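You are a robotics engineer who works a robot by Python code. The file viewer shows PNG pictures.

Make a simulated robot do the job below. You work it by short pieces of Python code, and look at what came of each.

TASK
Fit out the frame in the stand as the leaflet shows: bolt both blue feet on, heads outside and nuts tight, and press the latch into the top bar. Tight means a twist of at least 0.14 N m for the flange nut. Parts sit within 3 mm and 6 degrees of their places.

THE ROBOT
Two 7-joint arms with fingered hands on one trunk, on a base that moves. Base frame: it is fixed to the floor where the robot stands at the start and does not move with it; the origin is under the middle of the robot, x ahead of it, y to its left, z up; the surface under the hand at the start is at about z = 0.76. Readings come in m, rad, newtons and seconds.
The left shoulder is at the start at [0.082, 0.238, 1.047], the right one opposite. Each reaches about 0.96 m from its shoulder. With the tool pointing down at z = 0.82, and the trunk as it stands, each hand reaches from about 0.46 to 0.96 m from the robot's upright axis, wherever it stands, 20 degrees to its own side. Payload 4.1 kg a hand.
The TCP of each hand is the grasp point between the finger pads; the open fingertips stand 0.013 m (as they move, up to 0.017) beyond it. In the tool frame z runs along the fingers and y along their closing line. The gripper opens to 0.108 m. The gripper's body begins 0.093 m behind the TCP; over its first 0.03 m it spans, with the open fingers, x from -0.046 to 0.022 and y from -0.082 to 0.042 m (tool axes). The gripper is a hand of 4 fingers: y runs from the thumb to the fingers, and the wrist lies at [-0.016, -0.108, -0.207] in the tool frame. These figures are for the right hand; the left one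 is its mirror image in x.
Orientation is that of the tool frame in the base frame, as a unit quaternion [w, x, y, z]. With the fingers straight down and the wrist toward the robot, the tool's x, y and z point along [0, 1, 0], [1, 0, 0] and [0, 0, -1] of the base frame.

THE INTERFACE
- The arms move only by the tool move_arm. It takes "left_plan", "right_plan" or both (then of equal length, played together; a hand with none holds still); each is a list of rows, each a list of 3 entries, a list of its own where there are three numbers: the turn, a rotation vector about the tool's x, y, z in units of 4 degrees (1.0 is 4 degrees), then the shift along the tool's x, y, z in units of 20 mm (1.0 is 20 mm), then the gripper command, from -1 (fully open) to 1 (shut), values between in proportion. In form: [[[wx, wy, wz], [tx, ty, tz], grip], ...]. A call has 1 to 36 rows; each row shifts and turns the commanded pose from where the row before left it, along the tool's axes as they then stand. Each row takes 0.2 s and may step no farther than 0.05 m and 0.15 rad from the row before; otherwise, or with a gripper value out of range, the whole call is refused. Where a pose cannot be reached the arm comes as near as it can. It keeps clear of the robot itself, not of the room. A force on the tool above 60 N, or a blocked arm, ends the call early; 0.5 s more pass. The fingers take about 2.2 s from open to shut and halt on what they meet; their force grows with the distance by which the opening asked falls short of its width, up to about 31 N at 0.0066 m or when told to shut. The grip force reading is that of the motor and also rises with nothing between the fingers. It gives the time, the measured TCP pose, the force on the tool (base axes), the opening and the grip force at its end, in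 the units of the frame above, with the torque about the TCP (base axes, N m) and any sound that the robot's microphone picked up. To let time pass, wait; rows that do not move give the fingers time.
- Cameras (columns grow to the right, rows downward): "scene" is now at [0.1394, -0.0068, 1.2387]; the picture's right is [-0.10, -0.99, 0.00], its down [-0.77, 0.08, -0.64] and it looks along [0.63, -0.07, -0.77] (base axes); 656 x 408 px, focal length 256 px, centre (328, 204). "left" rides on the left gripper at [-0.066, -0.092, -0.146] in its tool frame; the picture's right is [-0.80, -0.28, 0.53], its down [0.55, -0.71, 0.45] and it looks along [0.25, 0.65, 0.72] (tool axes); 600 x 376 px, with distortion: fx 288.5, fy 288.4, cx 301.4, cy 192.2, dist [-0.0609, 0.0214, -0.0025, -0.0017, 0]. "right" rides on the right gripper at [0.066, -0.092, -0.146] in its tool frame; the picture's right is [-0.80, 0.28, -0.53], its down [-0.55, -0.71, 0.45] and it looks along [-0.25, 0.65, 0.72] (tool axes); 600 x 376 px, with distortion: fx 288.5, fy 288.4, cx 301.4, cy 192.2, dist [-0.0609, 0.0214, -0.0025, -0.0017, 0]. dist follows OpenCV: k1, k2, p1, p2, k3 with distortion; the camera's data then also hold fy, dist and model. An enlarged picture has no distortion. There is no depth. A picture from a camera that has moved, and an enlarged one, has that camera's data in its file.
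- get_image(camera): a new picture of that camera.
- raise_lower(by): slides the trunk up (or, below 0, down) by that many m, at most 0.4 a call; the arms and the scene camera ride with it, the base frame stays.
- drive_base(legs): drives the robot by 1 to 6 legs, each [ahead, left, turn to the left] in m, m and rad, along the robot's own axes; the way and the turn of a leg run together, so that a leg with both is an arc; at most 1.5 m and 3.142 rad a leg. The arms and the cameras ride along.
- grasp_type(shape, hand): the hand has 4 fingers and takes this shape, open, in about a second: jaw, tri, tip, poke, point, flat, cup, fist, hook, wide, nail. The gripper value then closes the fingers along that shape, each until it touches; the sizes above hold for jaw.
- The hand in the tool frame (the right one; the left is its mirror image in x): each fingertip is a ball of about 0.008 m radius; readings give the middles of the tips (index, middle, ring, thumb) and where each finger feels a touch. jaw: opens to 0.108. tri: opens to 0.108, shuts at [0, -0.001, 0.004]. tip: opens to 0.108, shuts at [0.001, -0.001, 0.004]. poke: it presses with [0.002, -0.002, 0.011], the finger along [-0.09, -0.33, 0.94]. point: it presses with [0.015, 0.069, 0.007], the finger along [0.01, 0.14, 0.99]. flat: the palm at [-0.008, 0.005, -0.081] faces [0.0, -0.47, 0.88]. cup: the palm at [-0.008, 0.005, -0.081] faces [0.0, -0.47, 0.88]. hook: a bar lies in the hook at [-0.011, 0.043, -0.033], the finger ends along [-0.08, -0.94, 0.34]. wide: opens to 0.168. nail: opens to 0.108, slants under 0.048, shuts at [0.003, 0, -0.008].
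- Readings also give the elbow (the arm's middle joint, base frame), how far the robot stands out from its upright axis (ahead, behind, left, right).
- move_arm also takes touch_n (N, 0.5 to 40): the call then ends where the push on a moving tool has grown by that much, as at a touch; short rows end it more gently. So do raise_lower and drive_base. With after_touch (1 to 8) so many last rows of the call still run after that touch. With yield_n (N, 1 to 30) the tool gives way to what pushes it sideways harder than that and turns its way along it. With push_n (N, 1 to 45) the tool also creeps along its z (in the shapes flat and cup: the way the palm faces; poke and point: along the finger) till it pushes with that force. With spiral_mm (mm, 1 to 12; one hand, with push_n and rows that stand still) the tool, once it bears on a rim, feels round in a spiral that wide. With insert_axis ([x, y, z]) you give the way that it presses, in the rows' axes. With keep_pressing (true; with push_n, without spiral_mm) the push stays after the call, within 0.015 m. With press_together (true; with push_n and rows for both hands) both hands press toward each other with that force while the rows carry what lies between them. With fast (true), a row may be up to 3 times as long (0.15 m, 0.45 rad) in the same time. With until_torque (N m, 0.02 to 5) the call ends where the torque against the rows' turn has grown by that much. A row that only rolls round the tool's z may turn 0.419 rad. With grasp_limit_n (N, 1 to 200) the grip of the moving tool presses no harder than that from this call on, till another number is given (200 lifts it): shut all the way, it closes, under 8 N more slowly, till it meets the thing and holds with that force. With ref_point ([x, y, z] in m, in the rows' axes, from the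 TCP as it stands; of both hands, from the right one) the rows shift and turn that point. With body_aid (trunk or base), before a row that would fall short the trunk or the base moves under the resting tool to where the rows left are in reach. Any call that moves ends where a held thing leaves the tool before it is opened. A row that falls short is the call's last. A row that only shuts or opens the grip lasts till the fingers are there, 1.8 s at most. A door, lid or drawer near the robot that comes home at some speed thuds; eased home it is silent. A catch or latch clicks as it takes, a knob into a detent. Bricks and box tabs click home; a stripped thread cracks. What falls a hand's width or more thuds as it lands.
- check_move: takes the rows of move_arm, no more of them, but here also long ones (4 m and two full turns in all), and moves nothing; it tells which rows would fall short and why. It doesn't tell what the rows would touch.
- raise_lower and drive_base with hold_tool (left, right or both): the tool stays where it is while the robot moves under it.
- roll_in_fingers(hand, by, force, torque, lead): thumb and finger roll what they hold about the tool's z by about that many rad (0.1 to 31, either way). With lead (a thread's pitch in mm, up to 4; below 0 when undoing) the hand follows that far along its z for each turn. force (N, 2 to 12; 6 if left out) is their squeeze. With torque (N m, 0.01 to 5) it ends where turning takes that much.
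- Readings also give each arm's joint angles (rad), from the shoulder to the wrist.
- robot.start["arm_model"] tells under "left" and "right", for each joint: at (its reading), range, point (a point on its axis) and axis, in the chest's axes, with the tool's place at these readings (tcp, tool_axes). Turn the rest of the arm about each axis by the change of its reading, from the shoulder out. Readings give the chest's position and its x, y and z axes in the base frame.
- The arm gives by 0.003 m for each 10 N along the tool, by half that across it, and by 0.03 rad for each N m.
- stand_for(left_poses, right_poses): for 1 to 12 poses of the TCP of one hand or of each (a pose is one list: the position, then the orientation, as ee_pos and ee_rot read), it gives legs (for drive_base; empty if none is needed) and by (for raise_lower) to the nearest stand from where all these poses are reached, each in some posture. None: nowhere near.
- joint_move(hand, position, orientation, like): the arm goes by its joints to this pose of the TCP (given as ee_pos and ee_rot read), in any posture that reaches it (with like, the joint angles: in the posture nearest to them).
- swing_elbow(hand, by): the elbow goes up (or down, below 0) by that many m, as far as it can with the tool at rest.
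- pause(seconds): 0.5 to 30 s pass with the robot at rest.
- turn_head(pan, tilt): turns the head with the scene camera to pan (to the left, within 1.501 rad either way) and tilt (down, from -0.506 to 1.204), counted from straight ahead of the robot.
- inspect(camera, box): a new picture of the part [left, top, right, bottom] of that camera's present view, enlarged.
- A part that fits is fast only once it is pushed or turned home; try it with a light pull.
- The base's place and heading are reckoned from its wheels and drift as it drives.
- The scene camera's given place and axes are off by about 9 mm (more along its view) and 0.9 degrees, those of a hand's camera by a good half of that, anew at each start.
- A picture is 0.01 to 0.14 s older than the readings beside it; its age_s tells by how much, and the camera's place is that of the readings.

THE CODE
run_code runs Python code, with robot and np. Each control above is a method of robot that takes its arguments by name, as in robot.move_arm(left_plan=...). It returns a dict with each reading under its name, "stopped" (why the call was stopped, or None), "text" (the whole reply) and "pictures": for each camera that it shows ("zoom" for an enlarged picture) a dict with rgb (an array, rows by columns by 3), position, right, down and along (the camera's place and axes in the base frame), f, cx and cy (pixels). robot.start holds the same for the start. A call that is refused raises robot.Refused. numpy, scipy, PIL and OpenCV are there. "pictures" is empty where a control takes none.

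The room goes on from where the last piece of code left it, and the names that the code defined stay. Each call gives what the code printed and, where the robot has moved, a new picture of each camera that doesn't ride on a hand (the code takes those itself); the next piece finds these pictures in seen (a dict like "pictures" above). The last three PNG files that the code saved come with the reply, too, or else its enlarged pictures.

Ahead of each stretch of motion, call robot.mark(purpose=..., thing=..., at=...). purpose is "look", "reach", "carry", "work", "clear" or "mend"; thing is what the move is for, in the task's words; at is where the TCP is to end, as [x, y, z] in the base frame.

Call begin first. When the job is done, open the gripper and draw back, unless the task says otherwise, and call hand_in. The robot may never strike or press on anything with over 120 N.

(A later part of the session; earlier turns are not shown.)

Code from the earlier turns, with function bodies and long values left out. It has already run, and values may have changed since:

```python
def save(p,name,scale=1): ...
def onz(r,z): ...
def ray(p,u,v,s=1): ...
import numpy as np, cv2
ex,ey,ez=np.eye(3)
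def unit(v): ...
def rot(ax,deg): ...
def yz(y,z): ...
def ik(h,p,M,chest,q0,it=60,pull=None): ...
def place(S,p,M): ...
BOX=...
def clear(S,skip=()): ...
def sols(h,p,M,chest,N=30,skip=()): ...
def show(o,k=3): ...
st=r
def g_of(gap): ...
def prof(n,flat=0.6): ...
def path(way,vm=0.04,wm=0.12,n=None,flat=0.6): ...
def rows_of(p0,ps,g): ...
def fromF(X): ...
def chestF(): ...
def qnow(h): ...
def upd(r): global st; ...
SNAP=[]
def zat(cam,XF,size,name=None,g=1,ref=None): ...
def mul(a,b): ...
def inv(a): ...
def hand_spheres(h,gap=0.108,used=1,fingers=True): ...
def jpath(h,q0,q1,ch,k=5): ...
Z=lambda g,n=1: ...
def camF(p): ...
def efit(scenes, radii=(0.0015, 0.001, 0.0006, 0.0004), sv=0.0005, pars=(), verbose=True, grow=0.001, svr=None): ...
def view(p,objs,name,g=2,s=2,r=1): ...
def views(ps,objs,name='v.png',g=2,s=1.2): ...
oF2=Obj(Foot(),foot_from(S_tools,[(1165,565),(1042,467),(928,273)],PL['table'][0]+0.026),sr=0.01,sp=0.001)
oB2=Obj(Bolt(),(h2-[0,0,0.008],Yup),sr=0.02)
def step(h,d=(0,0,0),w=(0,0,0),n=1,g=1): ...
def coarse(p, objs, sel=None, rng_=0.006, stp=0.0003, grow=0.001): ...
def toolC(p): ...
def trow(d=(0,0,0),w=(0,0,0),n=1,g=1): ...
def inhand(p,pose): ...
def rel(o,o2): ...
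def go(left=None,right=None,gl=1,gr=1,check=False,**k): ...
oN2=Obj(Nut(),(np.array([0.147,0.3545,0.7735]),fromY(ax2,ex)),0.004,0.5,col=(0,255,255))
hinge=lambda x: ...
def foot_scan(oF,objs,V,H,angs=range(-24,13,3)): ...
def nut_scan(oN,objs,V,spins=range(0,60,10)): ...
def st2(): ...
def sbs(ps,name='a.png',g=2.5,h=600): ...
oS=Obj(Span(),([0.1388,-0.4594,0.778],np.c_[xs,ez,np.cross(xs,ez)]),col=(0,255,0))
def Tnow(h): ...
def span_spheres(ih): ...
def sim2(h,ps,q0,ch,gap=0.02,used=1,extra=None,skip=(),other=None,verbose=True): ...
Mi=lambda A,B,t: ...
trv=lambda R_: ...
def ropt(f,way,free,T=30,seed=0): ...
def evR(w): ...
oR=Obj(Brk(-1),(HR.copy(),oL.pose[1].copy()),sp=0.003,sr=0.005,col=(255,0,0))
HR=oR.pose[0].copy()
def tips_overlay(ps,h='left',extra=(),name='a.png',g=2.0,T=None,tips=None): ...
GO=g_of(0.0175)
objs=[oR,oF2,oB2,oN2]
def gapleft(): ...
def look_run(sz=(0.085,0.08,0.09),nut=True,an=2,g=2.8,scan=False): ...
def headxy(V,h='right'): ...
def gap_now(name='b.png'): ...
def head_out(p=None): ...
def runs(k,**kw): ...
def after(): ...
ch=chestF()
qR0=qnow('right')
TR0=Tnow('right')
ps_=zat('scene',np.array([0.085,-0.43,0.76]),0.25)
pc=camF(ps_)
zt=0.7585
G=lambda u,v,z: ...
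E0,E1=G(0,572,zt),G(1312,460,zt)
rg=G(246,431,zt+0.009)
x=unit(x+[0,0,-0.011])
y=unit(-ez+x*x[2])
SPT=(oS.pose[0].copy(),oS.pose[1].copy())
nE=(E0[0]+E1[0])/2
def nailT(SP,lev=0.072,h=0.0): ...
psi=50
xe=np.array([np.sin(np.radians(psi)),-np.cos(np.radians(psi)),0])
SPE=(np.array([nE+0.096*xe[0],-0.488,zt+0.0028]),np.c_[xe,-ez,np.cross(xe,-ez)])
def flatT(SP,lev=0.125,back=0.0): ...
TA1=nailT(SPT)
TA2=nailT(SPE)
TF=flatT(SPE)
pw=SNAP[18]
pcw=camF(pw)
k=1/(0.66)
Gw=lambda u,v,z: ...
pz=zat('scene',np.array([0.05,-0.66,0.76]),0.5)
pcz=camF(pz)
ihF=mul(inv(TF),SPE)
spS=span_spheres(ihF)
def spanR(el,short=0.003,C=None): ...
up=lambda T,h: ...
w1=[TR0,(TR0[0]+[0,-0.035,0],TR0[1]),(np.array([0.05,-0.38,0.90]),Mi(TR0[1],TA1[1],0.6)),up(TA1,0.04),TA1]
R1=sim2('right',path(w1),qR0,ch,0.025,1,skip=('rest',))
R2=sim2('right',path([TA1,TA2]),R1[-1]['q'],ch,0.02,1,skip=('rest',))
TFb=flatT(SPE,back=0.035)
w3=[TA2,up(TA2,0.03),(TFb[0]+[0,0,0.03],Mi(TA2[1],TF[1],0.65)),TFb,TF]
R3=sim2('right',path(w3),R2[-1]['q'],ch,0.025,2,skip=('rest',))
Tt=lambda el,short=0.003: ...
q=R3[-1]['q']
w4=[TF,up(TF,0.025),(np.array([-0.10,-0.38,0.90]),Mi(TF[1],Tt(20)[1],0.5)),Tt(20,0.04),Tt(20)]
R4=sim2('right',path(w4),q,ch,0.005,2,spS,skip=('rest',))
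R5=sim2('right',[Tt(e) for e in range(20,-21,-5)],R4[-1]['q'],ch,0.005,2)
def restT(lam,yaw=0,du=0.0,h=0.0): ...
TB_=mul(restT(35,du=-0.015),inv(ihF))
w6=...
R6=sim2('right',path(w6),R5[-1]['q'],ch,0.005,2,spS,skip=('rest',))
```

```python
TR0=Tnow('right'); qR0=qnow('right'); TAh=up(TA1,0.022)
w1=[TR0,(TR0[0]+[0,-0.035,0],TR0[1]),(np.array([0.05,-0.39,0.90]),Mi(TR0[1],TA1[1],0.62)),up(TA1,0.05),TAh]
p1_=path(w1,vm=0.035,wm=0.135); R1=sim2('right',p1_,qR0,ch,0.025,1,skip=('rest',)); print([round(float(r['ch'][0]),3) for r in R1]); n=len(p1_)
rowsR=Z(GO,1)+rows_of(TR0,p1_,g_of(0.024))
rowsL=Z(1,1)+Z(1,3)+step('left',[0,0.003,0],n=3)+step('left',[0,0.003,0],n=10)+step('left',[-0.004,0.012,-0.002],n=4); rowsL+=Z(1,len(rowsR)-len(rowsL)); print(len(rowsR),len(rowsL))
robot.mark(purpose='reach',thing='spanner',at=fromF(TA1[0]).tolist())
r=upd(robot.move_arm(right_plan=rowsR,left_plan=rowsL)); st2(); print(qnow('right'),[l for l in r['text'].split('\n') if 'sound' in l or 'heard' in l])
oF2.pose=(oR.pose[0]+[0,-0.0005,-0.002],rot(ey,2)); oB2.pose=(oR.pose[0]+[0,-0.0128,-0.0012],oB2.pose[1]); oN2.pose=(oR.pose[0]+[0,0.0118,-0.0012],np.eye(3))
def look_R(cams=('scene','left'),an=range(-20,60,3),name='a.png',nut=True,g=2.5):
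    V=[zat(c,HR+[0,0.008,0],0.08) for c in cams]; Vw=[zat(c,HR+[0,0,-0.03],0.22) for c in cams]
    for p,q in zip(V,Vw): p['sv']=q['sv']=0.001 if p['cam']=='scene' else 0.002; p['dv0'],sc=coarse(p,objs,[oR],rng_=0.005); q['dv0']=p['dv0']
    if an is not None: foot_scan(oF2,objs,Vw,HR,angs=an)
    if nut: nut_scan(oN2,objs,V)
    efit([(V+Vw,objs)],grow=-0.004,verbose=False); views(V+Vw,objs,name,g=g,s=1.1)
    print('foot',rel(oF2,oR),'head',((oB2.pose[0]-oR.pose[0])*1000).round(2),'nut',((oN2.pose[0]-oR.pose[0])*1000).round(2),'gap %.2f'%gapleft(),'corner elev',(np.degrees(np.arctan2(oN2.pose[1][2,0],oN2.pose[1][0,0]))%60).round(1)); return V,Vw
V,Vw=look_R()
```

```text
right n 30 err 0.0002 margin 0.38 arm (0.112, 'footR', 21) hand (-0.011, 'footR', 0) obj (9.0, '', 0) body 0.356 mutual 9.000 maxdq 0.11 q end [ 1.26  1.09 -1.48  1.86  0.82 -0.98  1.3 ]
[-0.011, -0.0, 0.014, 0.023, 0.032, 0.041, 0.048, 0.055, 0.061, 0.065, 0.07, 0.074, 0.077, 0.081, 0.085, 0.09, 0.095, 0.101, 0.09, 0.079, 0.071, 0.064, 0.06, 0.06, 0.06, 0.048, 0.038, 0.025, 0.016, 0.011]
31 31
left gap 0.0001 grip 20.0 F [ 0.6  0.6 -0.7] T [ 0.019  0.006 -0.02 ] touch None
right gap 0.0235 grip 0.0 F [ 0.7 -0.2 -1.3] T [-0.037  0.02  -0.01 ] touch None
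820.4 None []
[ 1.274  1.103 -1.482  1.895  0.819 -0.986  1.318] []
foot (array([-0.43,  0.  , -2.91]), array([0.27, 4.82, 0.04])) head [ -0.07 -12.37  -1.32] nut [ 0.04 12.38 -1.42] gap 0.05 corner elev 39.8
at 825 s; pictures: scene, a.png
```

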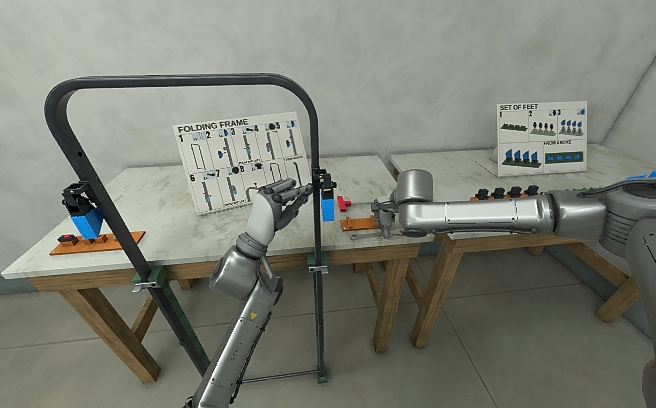

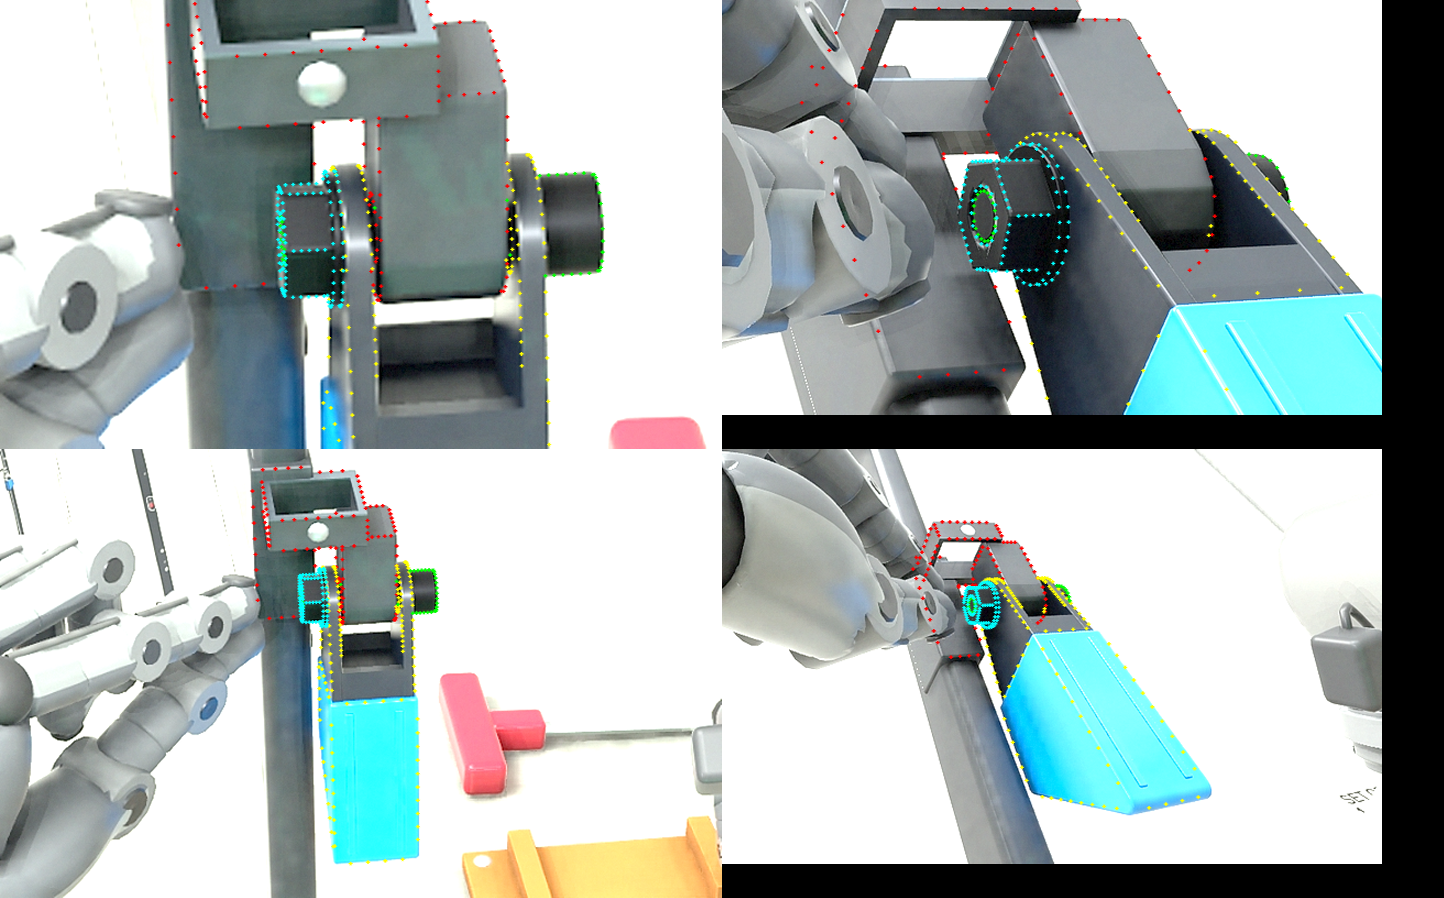

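```python
NUT0=(oN2.pose[0].copy(),oN2.pose[1].copy()); FOOT0=(oF2.pose[0].copy(),oF2.pose[1].copy())
oS.pose=SPT; c=SPT[0]-SPT[1][:,0]*0.075; Vs=[zat('right',c,0.21),zat('scene',c,0.23)]
for p in Vs: p['sv']=0.001; p['dv0'],sc=coarse(p,[oS],[oS],rng_=0.005); print(p['dv0'],sc)
oS.sp=0.0007; oS.sr=0.01; efit([(Vs,[oS])],grow=-0.002,radii=(0.001,0.0006,0.0004)); views(Vs,[oS],'a.png',g=1.3,s=1.1)
ih=inhand(Vs[0],oS.pose); print('handle point in hand',((ih[0]-ih[1][:,0]*0.072)*1000).round(1),ih[1].round(3),st['right_fingertips'])
```

```text
[-0.0008 -0.0002 -0.0007] 0.34578577483514755
[0.0001 0.0002 0.0002] 0.4090080282497328
Span pos [ 0.0856 -0.4993  0.761 ] d [-0.48  0.    0.13] rot [-0.01 -0.17 -0.04] +- [0.11 0.27 0.1 ] n [83, 116]
views [[-0.83, -0.09, -0.07], [-0.15, 0.1, 0.35]] {}
handle point in hand [ 0.8  0.4 17.2] [[-1.     0.007 -0.001]
 [-0.001  0.004  1.   ]
 [ 0.007  1.    -0.004]] [[0.0007, 0.0203, -0.0068], [-0.0097, -0.0037, -0.051], [-0.027, -0.0073, -0.0596], [0.0, -0.0205, -0.009]]
at 827 s; pictures: a.png
```

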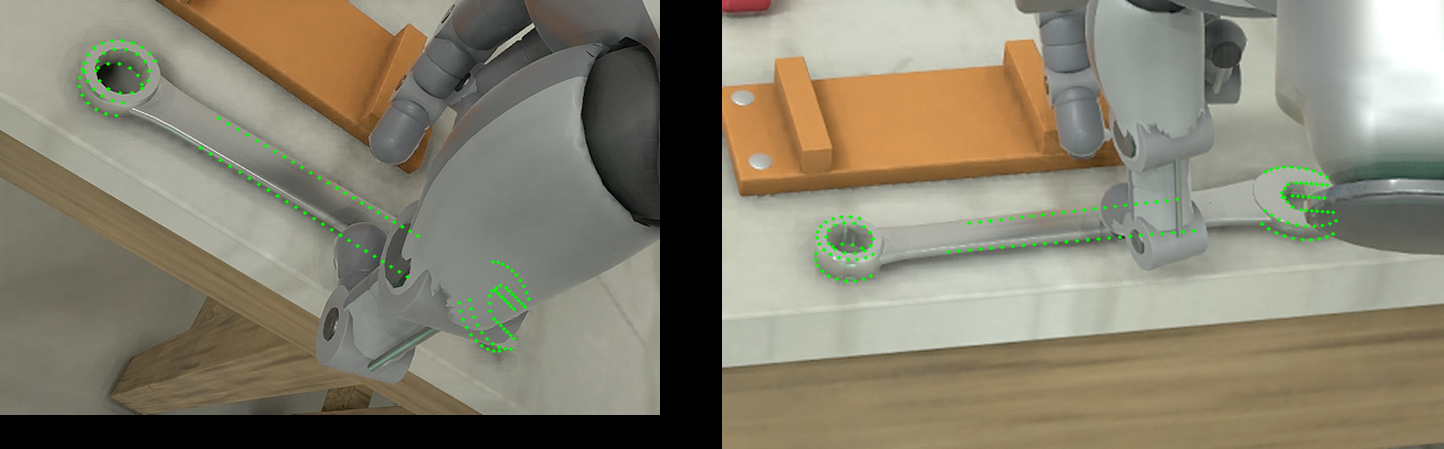

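```python
T0=toolC(Vs[0]); SPh=mul(T0,ih); T1=nailT(SPh,0.091); T1=(np.array([T1[0][0]+0.001,T1[0][1],(SPh[0]-SPh[1][:,0]*0.091)[2]-0.0038+0.003]),T1[1]); g=g_of(0.021)
r=go(right=(T0,path([T0,(T1[0]+[0,0,0.011],T1[1]),T1],n=5)),gr=g); st2()
r=upd(robot.move_arm(right_plan=trow((0,0,0.006),n=3,g=g),touch_n=2.5)); st2()
c=SPT[0]-SPT[1][:,0]*0.091; a=zat('right',c,0.09); b=zat('scene',c,0.1); sbs([a,b],'a.png',g=1.3,h=450)
```

```text
left gap 0.0001 grip 19.7 F [ 1.1 -0.7 -0.1] T [ 0.012 -0.007 -0.01 ] touch None
right gap 0.021 grip 0.1 F [-0.3 -0.6  1.5] T [ 0.018 -0.026 -0.01 ] touch [[0.0019, 0.0288, -0.0049], None, None, None]
828.0 None []
left gap 0.0001 grip 20.3 F [-0.2  0.   0.3] T [ 0.025 -0.013 -0.02 ] touch None
right gap 0.0211 grip 0.1 F [-1.5 -0.7  1. ] T [ 0.034 -0.042  0.   ] touch [[0.001, 0.0298, -0.0059], None, None, None]
829.3 stopped in row 2 (right hand): the force on the tool changed by as much as was asked; the commanded pose now lies on the row's line, as far along as the tool got []
at 832 s; pictures: scene, a.png
```

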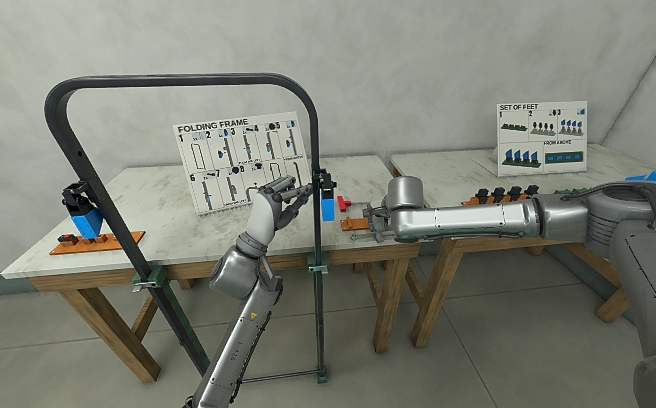

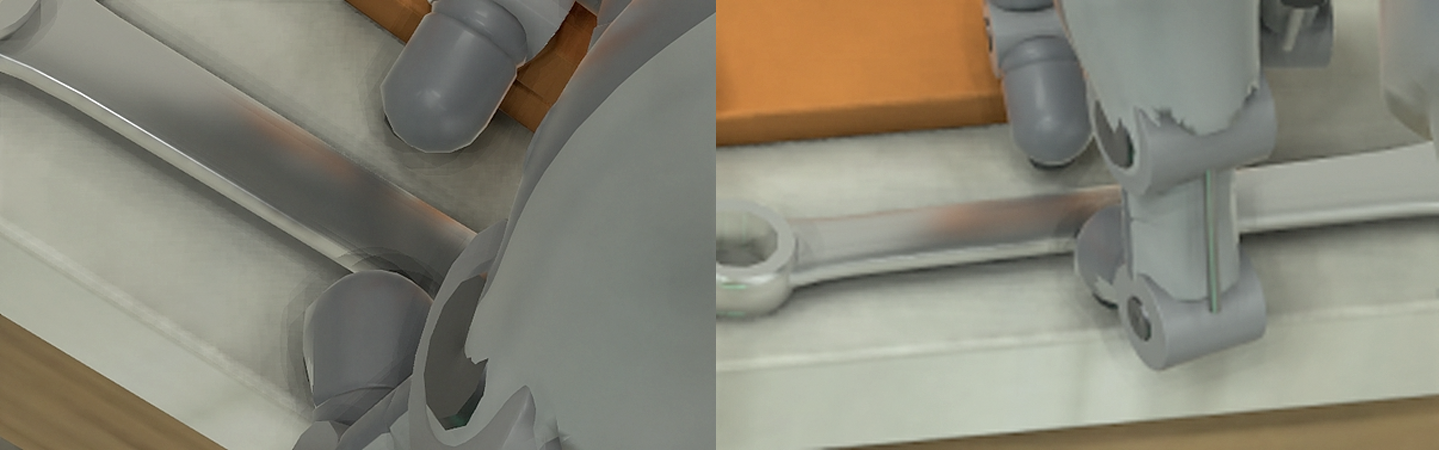

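```python
r=upd(robot.move_arm(right_plan=Z(1,2),push_n=3,grasp_limit_n=6)); st2(); print(st['right_fingertips'])
a=zat('right',c,0.12); b=zat('scene',c,0.2); sbs([a,b],'a.png',g=1.3,h=450)
```

```text
left gap 0.0001 grip 19.8 F [-0.1 -0.8 -0.2] T [0.048 0.015 0.01 ] touch None
right gap 0.0061 grip 6.1 F [-0.8 -0.5  3. ] T [ 0.041  0.002 -0.06 ] touch [[0.0012, 0.007, -0.0016], None, None, [-0.0012, -0.007, -0.0011]]
835.8 None []
[[0.0028, 0.0105, -0.0069], [-0.0091, -0.0043, -0.0615], [-0.0267, -0.0058, -0.0704], [0.0012, -0.0123, -0.0083]]
at 838 s; pictures: scene, a.png
```

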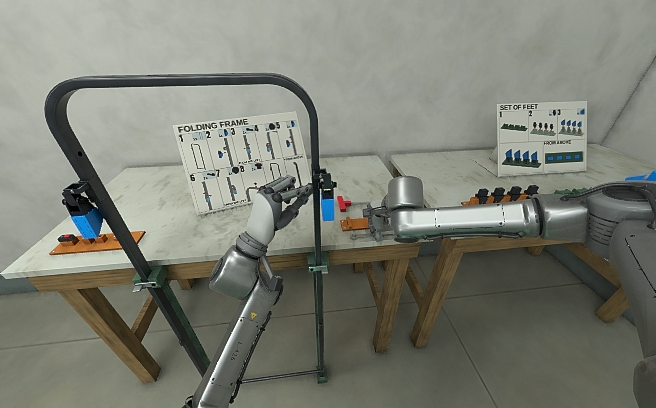

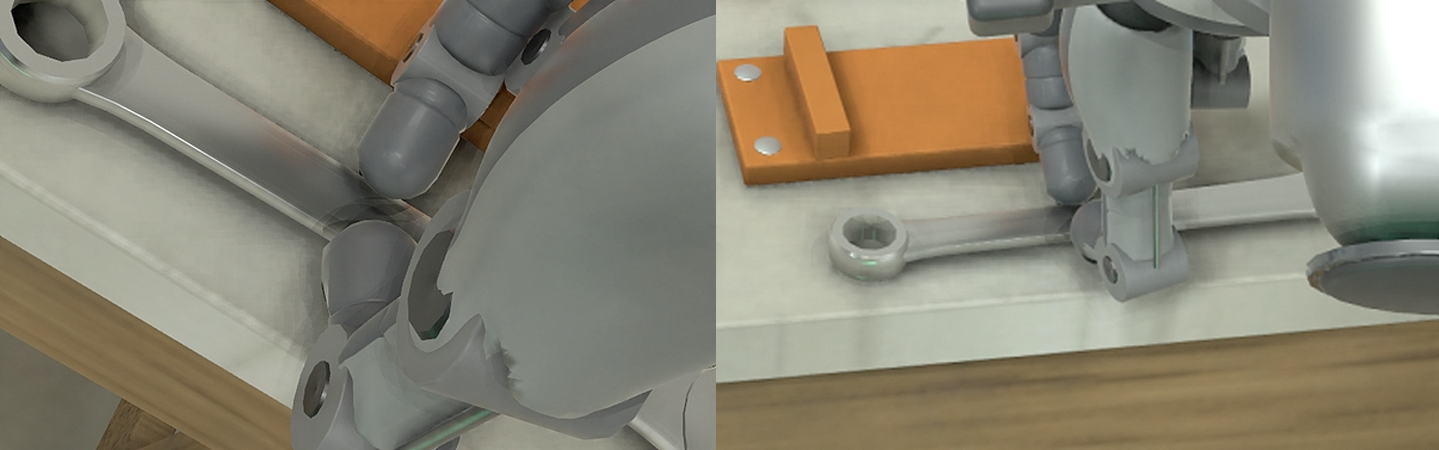

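```python
T0=toolC(a); ihN=mul(inv(T0),mul(T0,mul(inv(toolC(Vs[0])),mul(toolC(Vs[0]),ih)))) 
P0=SPT[0]-SPT[1][:,0]*0.091; P1=SPE[0]-SPE[1][:,0]*0.091; dpsi=psi-np.degrees(np.arctan2(SPT[1][0,0],-SPT[1][1,0])); print(P0,P1,dpsi)
pin=np.array([0.0,0.0,0.0]); C0=T0[0]+T0[1]@pin; dP=(P1-P0)*[1,1,0]+[0.001,0,0]
Tg=lambda t,h:(C0+dP*t+[0,0,h]-rot(ez,dpsi*t)@T0[1]@pin,rot(ez,dpsi*t)@T0[1])
ps=[Tg(0,0.0012),Tg(0,0.0024)]+[Tg(t,0.0024) for t in prof(12,0.6)]
robot.mark(purpose='mend',thing='spanner',at=fromF(ps[-1][0]).tolist())
r=go(right=(T0,ps),check=True); st2()
oS.pose=SPE; c=SPE[0]-SPE[1][:,0]*0.075; Vs=[zat('right',c,0.21),zat('scene',c,0.23)]
for p in Vs: p['sv']=0.001; p['dv0'],sc=coarse(p,[oS],[oS],rng_=0.006); print(p['dv0'],sc)
views(Vs,[oS],'a.png',g=1.3,s=1.1)
```

```text
[ 0.0829 -0.4083  0.762 ] [ 0.062  -0.4295  0.7613] 47.97866035473752
every row is in reach
left gap 0.0001 grip 19.3 F [-0.1 -0.2 -0.7] T [ 0.01   0.003 -0.02 ] touch None
right gap 0.0 grip 6.1 F [-0.7  0.6  0. ] T [-0.026 -0.018 -0.01 ] touch None
842.2 stopped in row 14 (right hand): the held thing left the tool; the commanded pose is now the measured one []
[ 0.0014 -0.0036 -0.0001] 0.05481257894391122
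[ 0.0028 -0.0046  0.005 ] 0.13818715144443244
at 845 s; pictures: scene, a.png
```

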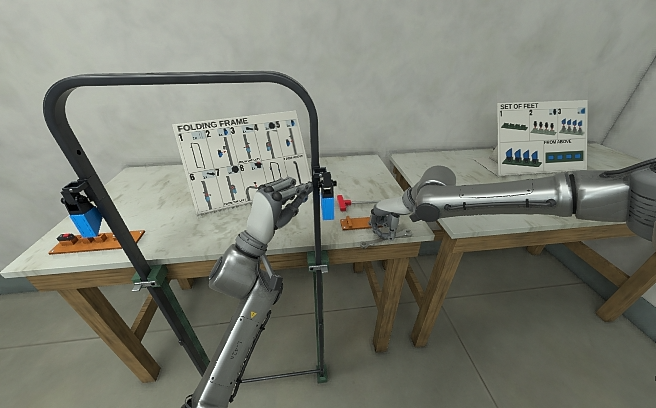

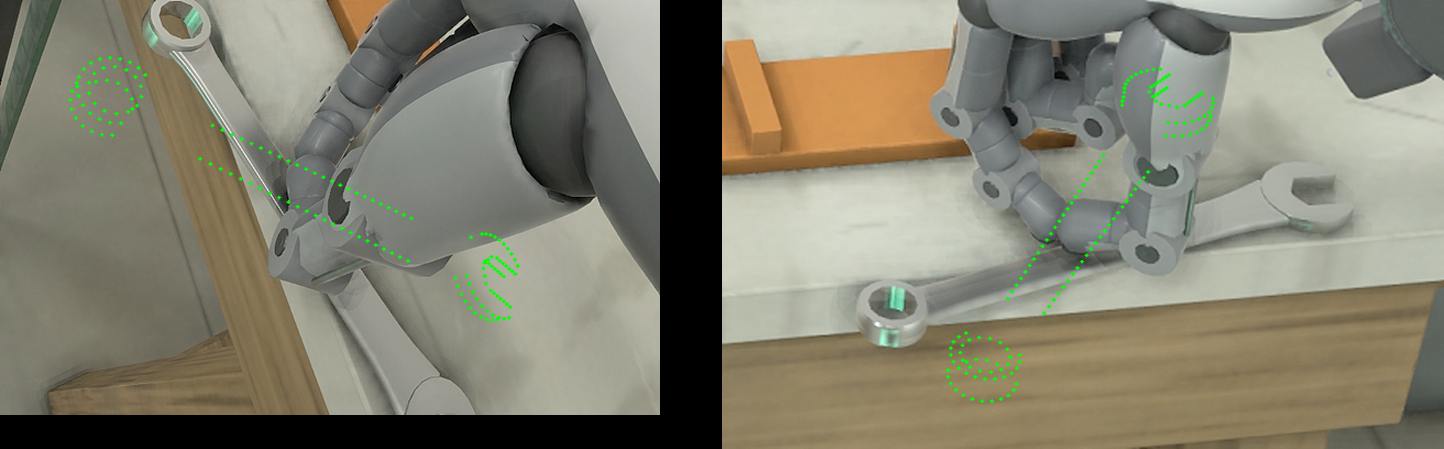

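```python
p=Vs[1]; pc=camF(p); G=lambda u,v,z:onz(ray(pc,(u-722)/1.1,v/1.1),z)
rg=G(892,301,zt+0.0062); jw=G(1312,188,zt+0.0056); print(rg,jw,np.linalg.norm(rg-jw))
x=unit((jw-rg)*[1,1,0]+[0,0,0.0008]); y=unit(-ez+x*x[2]); oS.pose=(rg+[0,0,-0.0045]+x*0.151,np.c_[x,y,np.cross(x,y)]); oS.sp=0.002; oS.sr=0.04
c=oS.pose[0]-x*0.075; Vs=[zat('right',c,0.23),zat('scene',c,0.21)]
for p in Vs: p['sv']=0.001; p['dv0'],sc=coarse(p,[oS],[oS],rng_=0.005); print(p['dv0'],sc)
efit([(Vs,[oS])],grow=-0.002,radii=(0.0015,0.001,0.0006,0.0004)); view(Vs[1],[oS],'a.png',g=1.3,s=2); view(Vs[0],[oS],'b.png',g=1.3,s=2)
print(oS.pose, 'psi',np.degrees(np.arctan2(oS.pose[1][0,0],-oS.pose[1][1,0])),'CoM',oS.pose[0]-oS.pose[1][:,0]*0.072,oS.pose[0]-oS.pose[1][:,0]*0.08)
T=toolC(Vs[0]); print('tips',[(T[0]+T[1]@np.array(t)).round(4) for t in st['right_fingertips']],'TCP in spanner frame',(inv(inhand(Vs[0],oS.pose))[0]*1000).round(1))
```

```text
[ 0.0432 -0.3695  0.7647] [ 0.0786 -0.5167  0.7641] 0.1513975023982381
[ 0.0005 -0.0004  0.0003] 0.41432087270125184
[-0.0004 -0.0003 -0.0006] 0.5247987423353323
Span pos [ 0.0785 -0.5166  0.7608] d [-0.04 -0.33 -0.18] rot [-0.27 -0.02 -0.34] +- [0.14 0.32 0.12] n [90, 127]
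views [[0.59, 0.17, 0.23], [-0.6, -0.25, -0.27]] {}
(array([ 0.0785, -0.5166,  0.7608]), array([[ 0.2285,  0.0016,  0.9735],
       [-0.9735, -0.0099,  0.2285],
       [ 0.01  , -0.9999, -0.0008]])) psi 13.208623825244699 CoM [ 0.062  -0.4465  0.7601] [ 0.0602 -0.4388  0.76  ]
tips [array([ 0.0708, -0.4237,  0.771 ]), array([ 0.0715, -0.4388,  0.8256]), array([ 0.0829, -0.4542,  0.833 ]), array([ 0.0618, -0.4323,  0.7744])] TCP in spanner frame [-86.6  -4.    9. ]
at 848 s; pictures: a.png, b.png
```

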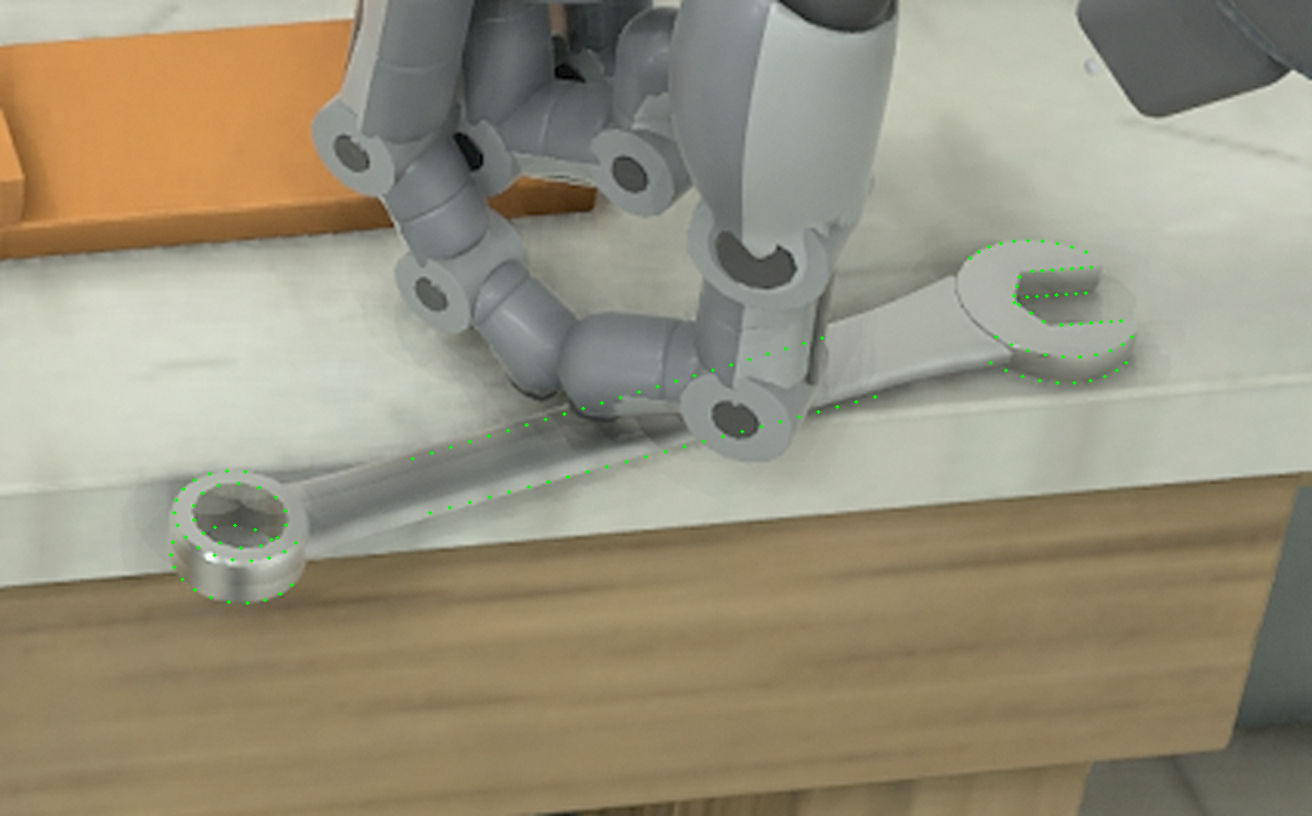

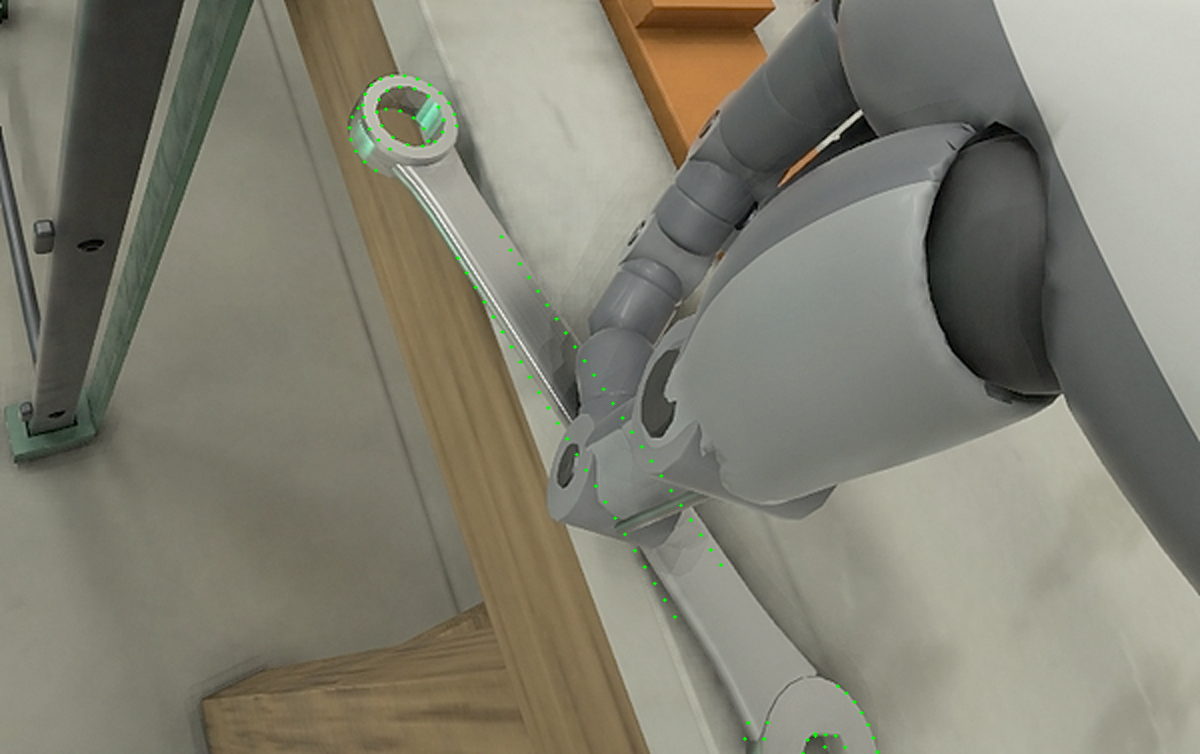

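```python
SPE=(oS.pose[0].copy(),oS.pose[1].copy()); x=unit(SPE[1][:,0]*[1,1,0]); SPEl=(SPE[0]-SPE[1][:,0]*0.125+x*0.125+[0,0,0.001],np.c_[x,-ez,np.cross(x,-ez)])
TF=flatT(SPEl,back=0.0015); TFb=flatT(SPEl,back=0.035); TR0=toolC(Vs[0]); qR0=qnow('right'); ch=chestF(); print(TF[0],qR0.round(2))
show(sols('right',*TF,ch,N=20),4)
BOX['span']=([0.03,-0.535,0.755],[0.095,-0.36,0.766])
w3=[TR0,up(TR0,0.025),(np.array([0.02,-0.425,0.80]),Mi(TR0[1],TF[1],0.45)),(TFb[0]+[-0.012,0,0.012],Mi(TR0[1],TF[1],0.85)),TFb]
p3=path(w3,vm=0.03,wm=0.13); R3=sim2('right',p3,qR0,ch,0.002,1,skip=('rest',)); print([round(float(r['m']),2) for r in R3],[round(float(r['ch'][0]),3) for r in R3])
print(clear(place(hand_spheres('right',0.108,3),*TFb)),clear(place(hand_spheres('right',0.02,2),*TF),('span',)))
R3b=sim2('right',path([TFb,TF],n=4),R3[-1]['q'],ch,0.02,2,skip=('span',))
ihF=mul(inv(TF),SPEl); spS=span_spheres(ihF)
w4=[TF,(TF[0]+[-0.01,0,0.025],TF[1]),(np.array([-0.12,-0.36,0.90]),Mi(TF[1],Tt(15)[1],0.5)),Tt(15,0.04),Tt(15)]
R4=sim2('right',path(w4),R3b[-1]['q'],ch,0.005,2,spS,skip=('rest','span')); print([round(float(r['m']),2) for r in R4],[round(float(r['co'][0]),3) for r in R4])
```

```text
[ 0.045  -0.3958  0.7616] [ 1.4   1.17 -1.63  1.81  1.45 -0.54  0.23]
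   [ 0.15  0.45 -0.53  1.72  0.9   0.69 -0.56] m 0.80 (0.127, 'table') body 0.20 elbow [-0.47 -0.58  0.7 ]
   [ 0.15  0.44 -0.52  1.71  0.88  0.68 -0.54] m 0.80 (0.127, 'table') body 0.19 elbow [-0.47 -0.57  0.7 ]
   [ 0.11  0.3  -0.38  1.66  0.58  0.6  -0.33] m 0.70 (0.127, 'table') body 0.15 elbow [-0.49 -0.53  0.68]
   [ 0.6   0.86 -1.29  1.78  1.55  1.32 -0.83] m 0.69 (0.127, 'table') body 0.32 elbow [-0.35 -0.68  0.83]
right n 19 err 0.0002 margin 0.28 arm (0.126, 'span', 0) hand (-0.006, 'span', 0) obj (9.0, '', 0) body 0.022 mutual 9.000 maxdq 0.36 q end [ 0.04 -0.13  0.1   1.53 -0.52  0.72  0.5 ]
[0.72, 0.71, 0.7, 0.65, 0.58, 0.52, 0.49, 0.48, 0.49, 0.51, 0.54, 0.59, 0.64, 0.66, 0.5, 0.39, 0.32, 0.29, 0.28] [-0.006, 0.008, 0.013, 0.016, 0.017, 0.018, 0.018, 0.019, 0.02, 0.021, 0.021, 0.02, 0.02, 0.02, 0.02, 0.017, 0.012, 0.008, 0.006]
(0.037, 'table') (-0.001, 'table')
right n 4 err 0.0002 margin 0.27 arm (0.126, 'clR', 3) hand (-0.001, 'table', 3) obj (9.0, '', 0) body 0.025 mutual 9.000 maxdq 0.03 q end [ 0.13 -0.13  0.11  1.44 -0.51  0.72  0.46]
right n 28 err 0.0001 margin 0.21 arm (0.065, 'legR', 27) hand (0.001, 'table', 0) obj (-0.015, 'brR', 27) body 0.031 mutual 9.000 maxdq 0.46 q end [ 2.    1.04 -1.85  1.66 -0.38  1.06  2.24]
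[0.27, 0.27, 0.28, 0.29, 0.33, 0.4, 0.51, 0.54, 0.45, 0.38, 0.31, 0.26, 0.22, 0.21, 0.22, 0.26, 0.32, 0.39, 0.46, 0.53, 0.59, 0.65, 0.69, 0.71, 0.71, 0.71, 0.71, 0.71] [0.001, 0.013, 0.025, 0.037, 0.051, 0.067, 0.083, 0.098, 0.102, 0.106, 0.111, 0.117, 0.12, 0.117, 0.109, 0.095, 0.077, 0.056, 0.033, 0.014, 0.005, 0.008, 0.01, 0.011, 0.012, -0.002, -0.008, -0.015]
at 848 s; pictures: none, as the robot has not moved
```

```python
TFb=flatT(SPEl,back=0.04)
def evS(w):
    ps=path(w,vm=0.04,wm=0.14); R_=sim2('right',ps,qR0,ch,0.002,1,None,('rest',),verbose=False); A=lambda k:np.array([r[k][0] for r in R_])
    return 5*sum(np.linalg.norm(b[0]-a[0]) for a,b in zip(w,w[1:]))+0.08*len(ps)+0.3*trv(R_)+10*hinge(0.3-min(r['m'] for r in R_))+300*max(r['e'] for r in R_)+60*hinge(0.05-A('ca').min())+100*hinge(0.018-A('ch')[3:-3].min())+25*hinge(0.13-min(r['b'] for r in R_))
qg=ik('right',*TFb,ch,np.array([0.15,0.45,-0.53,1.72,0.9,0.69,-0.56]))[0]; jp=jpath('right',qR0,qg,ch,7)
w3=[TR0,up(TR0,0.028),(np.array([0.03,-0.44,0.815]),jp[2][1]),(TFb[0]+[-0.015,0,0.018],jp[5][1]),TFb]; print(evS(w3))
w3=ropt(evS,w3,[2,3],T=40); p3=path(w3,vm=0.03,wm=0.13); R3=sim2('right',p3,qR0,ch,0.002,1,skip=('rest',)); print([round(float(r['m']),2) for r in R3],[round(float(r['ch'][0]),3) for r in R3]); print([(p[0]-TR0[0]).round(3).tolist() for p in p3[:4]])
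```

```text
6.850629599118715
iters 117 cost 6.85 -> 3.48 [[0.068, -0.43, 0.764], [0.068, -0.43, 0.792], [0.021, -0.388, 0.814], [-0.008, -0.37, 0.75], [0.008, -0.405, 0.762]]
right n 22 err 0.0001 margin 0.47 arm (0.111, 'span', 11) hand (-0.007, 'span', 0) obj (9.0, '', 0) body 0.164 mutual 9.000 maxdq 0.23 q end [ 0.02  0.38 -0.43  1.79  0.69  0.62 -0.42]
[0.72, 0.71, 0.71, 0.69, 0.64, 0.59, 0.53, 0.5, 0.48, 0.47, 0.47, 0.48, 0.51, 0.54, 0.57, 0.6, 0.63, 0.66, 0.69, 0.71, 0.72, 0.73] [-0.007, 0.007, 0.016, 0.021, 0.026, 0.029, 0.031, 0.032, 0.033, 0.033, 0.027, 0.019, 0.021, 0.025, 0.026, 0.026, 0.024, 0.022, 0.019, 0.015, 0.013, 0.011]
[[0.0, 0.0, 0.006], [0.0, 0.0, 0.02], [-0.0, 0.0, 0.03], [-0.002, 0.002, 0.035]]
at 848 s; pictures: none, as the robot has not moved
```

```python
robot.mark(purpose='mend',thing='spanner',at=fromF(TF[0]).tolist())
r=go(right=(TR0,p3),check=True); st2(); print(qnow('right'))
if not r['stopped']: upd(robot.grasp_type(shape='tri',hand='right'))
c=SPE[0]-SPE[1][:,0]*0.1; Vs=[zat('right',c,0.2),zat('scene',c,0.21)]; oS.pose=SPE; oS.sp=0.001; oS.sr=0.02
for p in Vs: p['sv']=0.0015; p['dv0'],sc=coarse(p,[oS],[oS],rng_=0.007); p['dv']=p['dv0']; print(p['dv0'],sc)
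views(Vs,[oS],'a.png',g=1.5,s=1.1)
```

```text
every row is in reach
left gap 0.0001 grip 19.5 F [ 0.7 -0.5 -0.4] T [-0.009  0.029 -0.02 ] touch None
right gap 0.0 grip 6.2 F [-0.6 -0.4 -0.2] T [-0.013 -0.025 -0.01 ] touch None
853.8 None []
[ 0.01   0.358 -0.414  1.789  0.639  0.611 -0.398]
[-0.0015 -0.0008  0.0016] 0.3128683090066107
[-0.0005 -0.0004 -0.0007] 0.5438361894868311
at 858 s; pictures: scene, a.png
```

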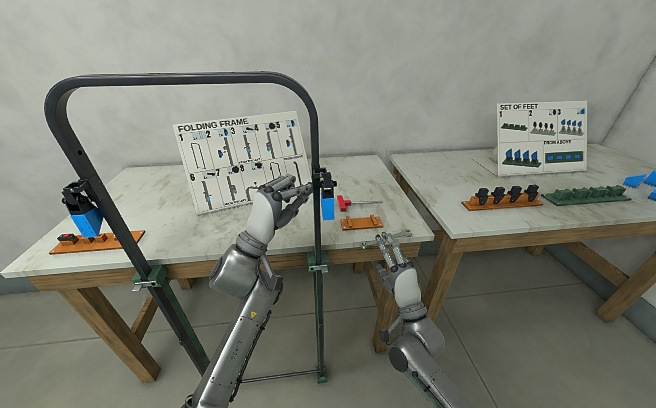

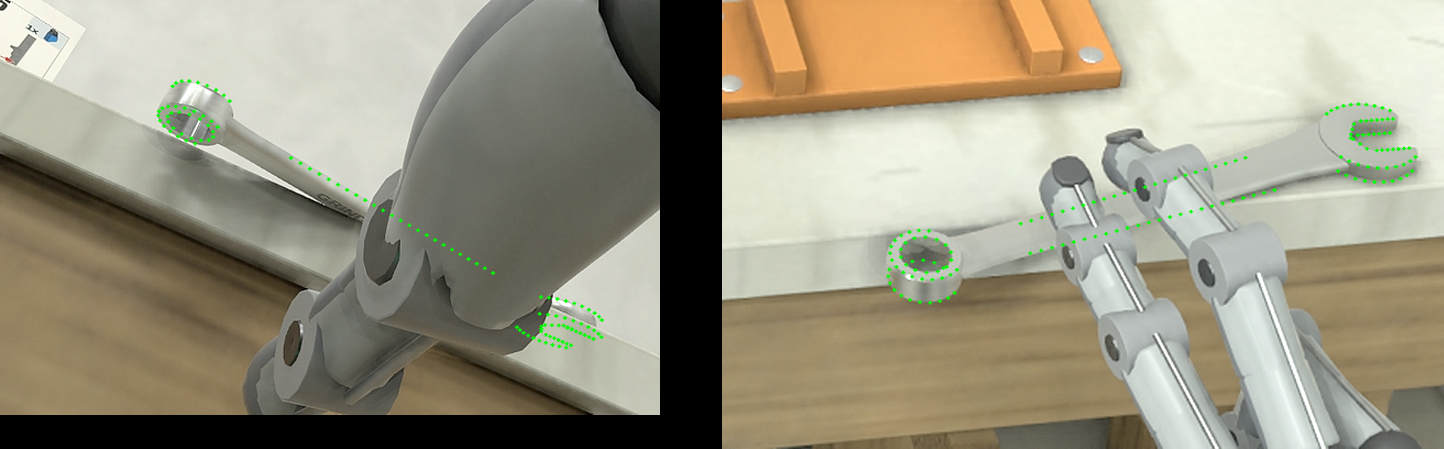

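```python
for p in Vs: p['sv']=0.0015
efit([(Vs,[oS])],grow=-0.002,radii=(0.001,0.0006,0.0004)); T0=toolC(Vs[0]); ih=inhand(Vs[0],oS.pose); print('handle point in hand',((ih[0]-ih[1][:,0]*0.125)*1000).round(1))
def flat_target(T0,ih,back,dz=0.001):
    S=mul(T0,ih); x=unit(S[1][:,0]*[1,1,0]); return flatT((S[0]-S[1][:,0]*0.125+x*0.125+[0,0,dz],np.c_[x,-ez,np.cross(x,-ez)]),back=back)
T1=flat_target(T0,ih,0.012); g=g_of(0.022)
r=go(right=(T0,path([T0,T1],n=9)),gr=g); st2(); print(st['right_fingertips'])
Vs=[zat('right',c,0.17),zat('scene',c,0.21)]
for p in Vs: p['sv']=0.0015; p['dv0'],sc=coarse(p,[oS],[oS],rng_=0.005); print(p['dv0'],sc)
efit([(Vs,[oS])],grow=-0.002,radii=(0.001,0.0006,0.0004)); ih=inhand(Vs[0],oS.pose); print('handle point in hand',((ih[0]-ih[1][:,0]*0.125)*1000).round(1),ih[1].round(3))
c2=SPE[0]-SPE[1][:,0]*0.125; p1=zat('right',c2,0.1); p2=zat('scene',c2,0.1); tips_overlay([p1,p2],h='right',extra=[ih[0]-ih[1][:,0]*0.125,st['right_fingertips'][1]],g=1.3)
```

```text
Span pos [ 0.0782 -0.5169  0.7611] d [-0.28 -0.28  0.32] rot [-0.11  0.02 -0.08] +- [0.07 0.27 0.05] n [60, 109]
views [[-0.66, -0.45, 1.67], [0.04, -0.17, -0.97]] {}
handle point in hand [-1.2 -0.2 44.3]
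left gap 0.0001 grip 19.9 F [0.2 0.1 0. ] T [-0.035 -0.021 -0.01 ] touch None
right gap 0.0223 grip 0.3 F [ 0.6 -1.3 -0.5] T [0.057 0.017 0.02 ] touch None
861.8 None []
[[0.0093, 0.0171, 0.0035], [-0.009, 0.0173, 0.0036], [-0.027, -0.0067, -0.0622], [0.0003, -0.0166, 0.0016]]
[-0.0002  0.0011  0.0003] 0.3003477563042119
[-0.0004 -0.0001 -0.0006] 0.5446487229654945
Span pos [ 0.0785 -0.5167  0.7611] d [ 0.23  0.23 -0.01] rot [0.12 0.02 0.12] +- [0.08 0.27 0.07] n [54, 110]
views [[1.0, 0.65, 0.6], [-0.49, -0.13, -0.62]] {}
handle point in hand [-0.7 -3.9 15.9] [[-1.    -0.014  0.002]
 [ 0.014 -1.     0.003]
 [ 0.002  0.003  1.   ]]
at 867 s; pictures: scene, a.png
```

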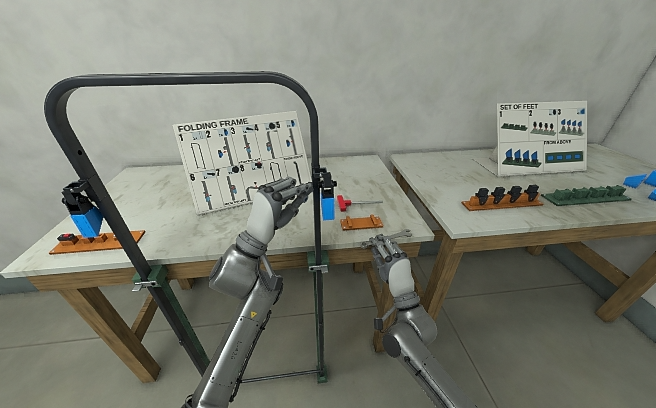

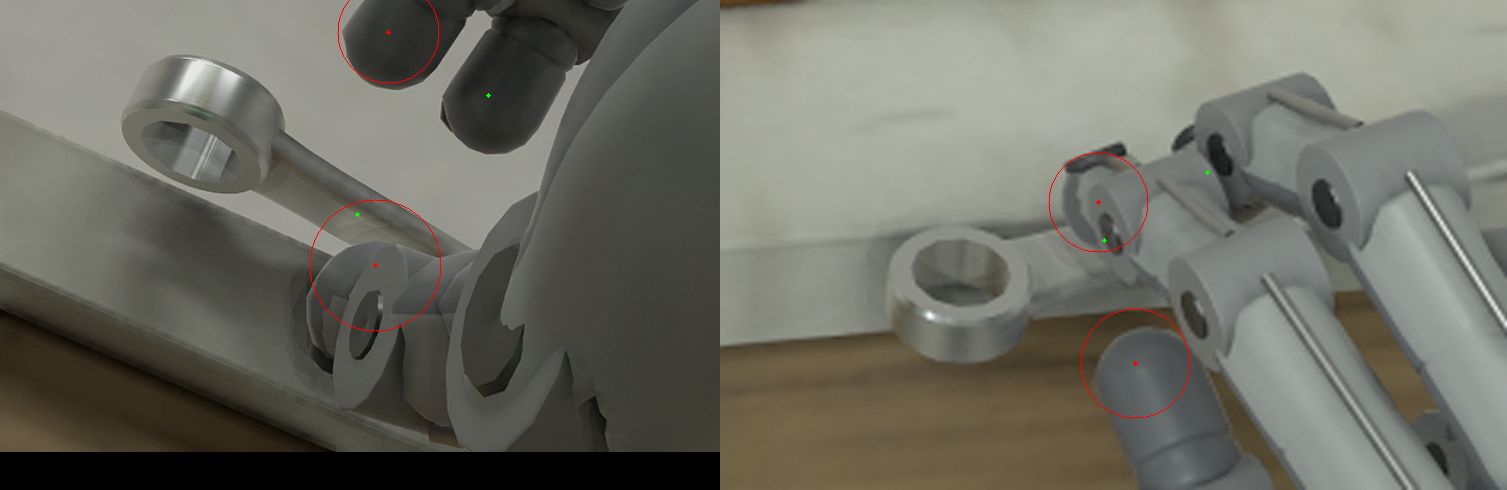

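```python
r=upd(robot.move_arm(right_plan=trow((-0.0003,-0.0007,0.0115),n=5,g=g),touch_n=2)); st2(); print(st['right_fingertips'])
Vs=[zat('right',c,0.17),zat('scene',c,0.21)]
for p in Vs: p['sv']=0.0015; p['dv0'],sc=coarse(p,[oS],[oS],rng_=0.005); print(p['dv0'],sc)
efit([(Vs,[oS])],grow=-0.002,radii=(0.001,0.0006,0.0004)); ih=inhand(Vs[0],oS.pose); print('handle point in hand',((ih[0]-ih[1][:,0]*0.125)*1000).round(1))
p1=zat('right',c2,0.1); p2=zat('scene',c2,0.1); tips_overlay([p1,p2],h='right',extra=[ih[0]-ih[1][:,0]*0.125,st['right_fingertips'][1]],g=1.3)
```

```text
left gap 0.0001 grip 20.1 F [-0.3 -0.1  0.4] T [0.038 0.012 0.08 ] touch None
right gap 0.0242 grip 0.1 F [-0.6  0.1 -0.4] T [-0.021  0.035  0.03 ] touch [None, None, None, [-0.0062, -0.0208, 0.012]]
870.5 None []
[[0.0092, 0.0188, 0.0042], [-0.0085, 0.0197, 0.0038], [-0.0273, -0.008, -0.0601], [-0.0007, -0.0199, 0.0028]]
[-0.0002  0.0011  0.0003] 0.300581308915442
[-0.0004 -0.0003 -0.0006] 0.5385557897678099
Span pos [ 0.0787 -0.5165  0.7613] d [0.26 0.19 0.18] rot [0.06 0.05 0.05] +- [0.07 0.27 0.05] n [52, 108]
views [[1.64, 0.7, 0.98], [-1.05, -0.26, -0.57]] {}
handle point in hand [ 0.4 -2.1  5.7]
at 876 s; pictures: scene, a.png
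```

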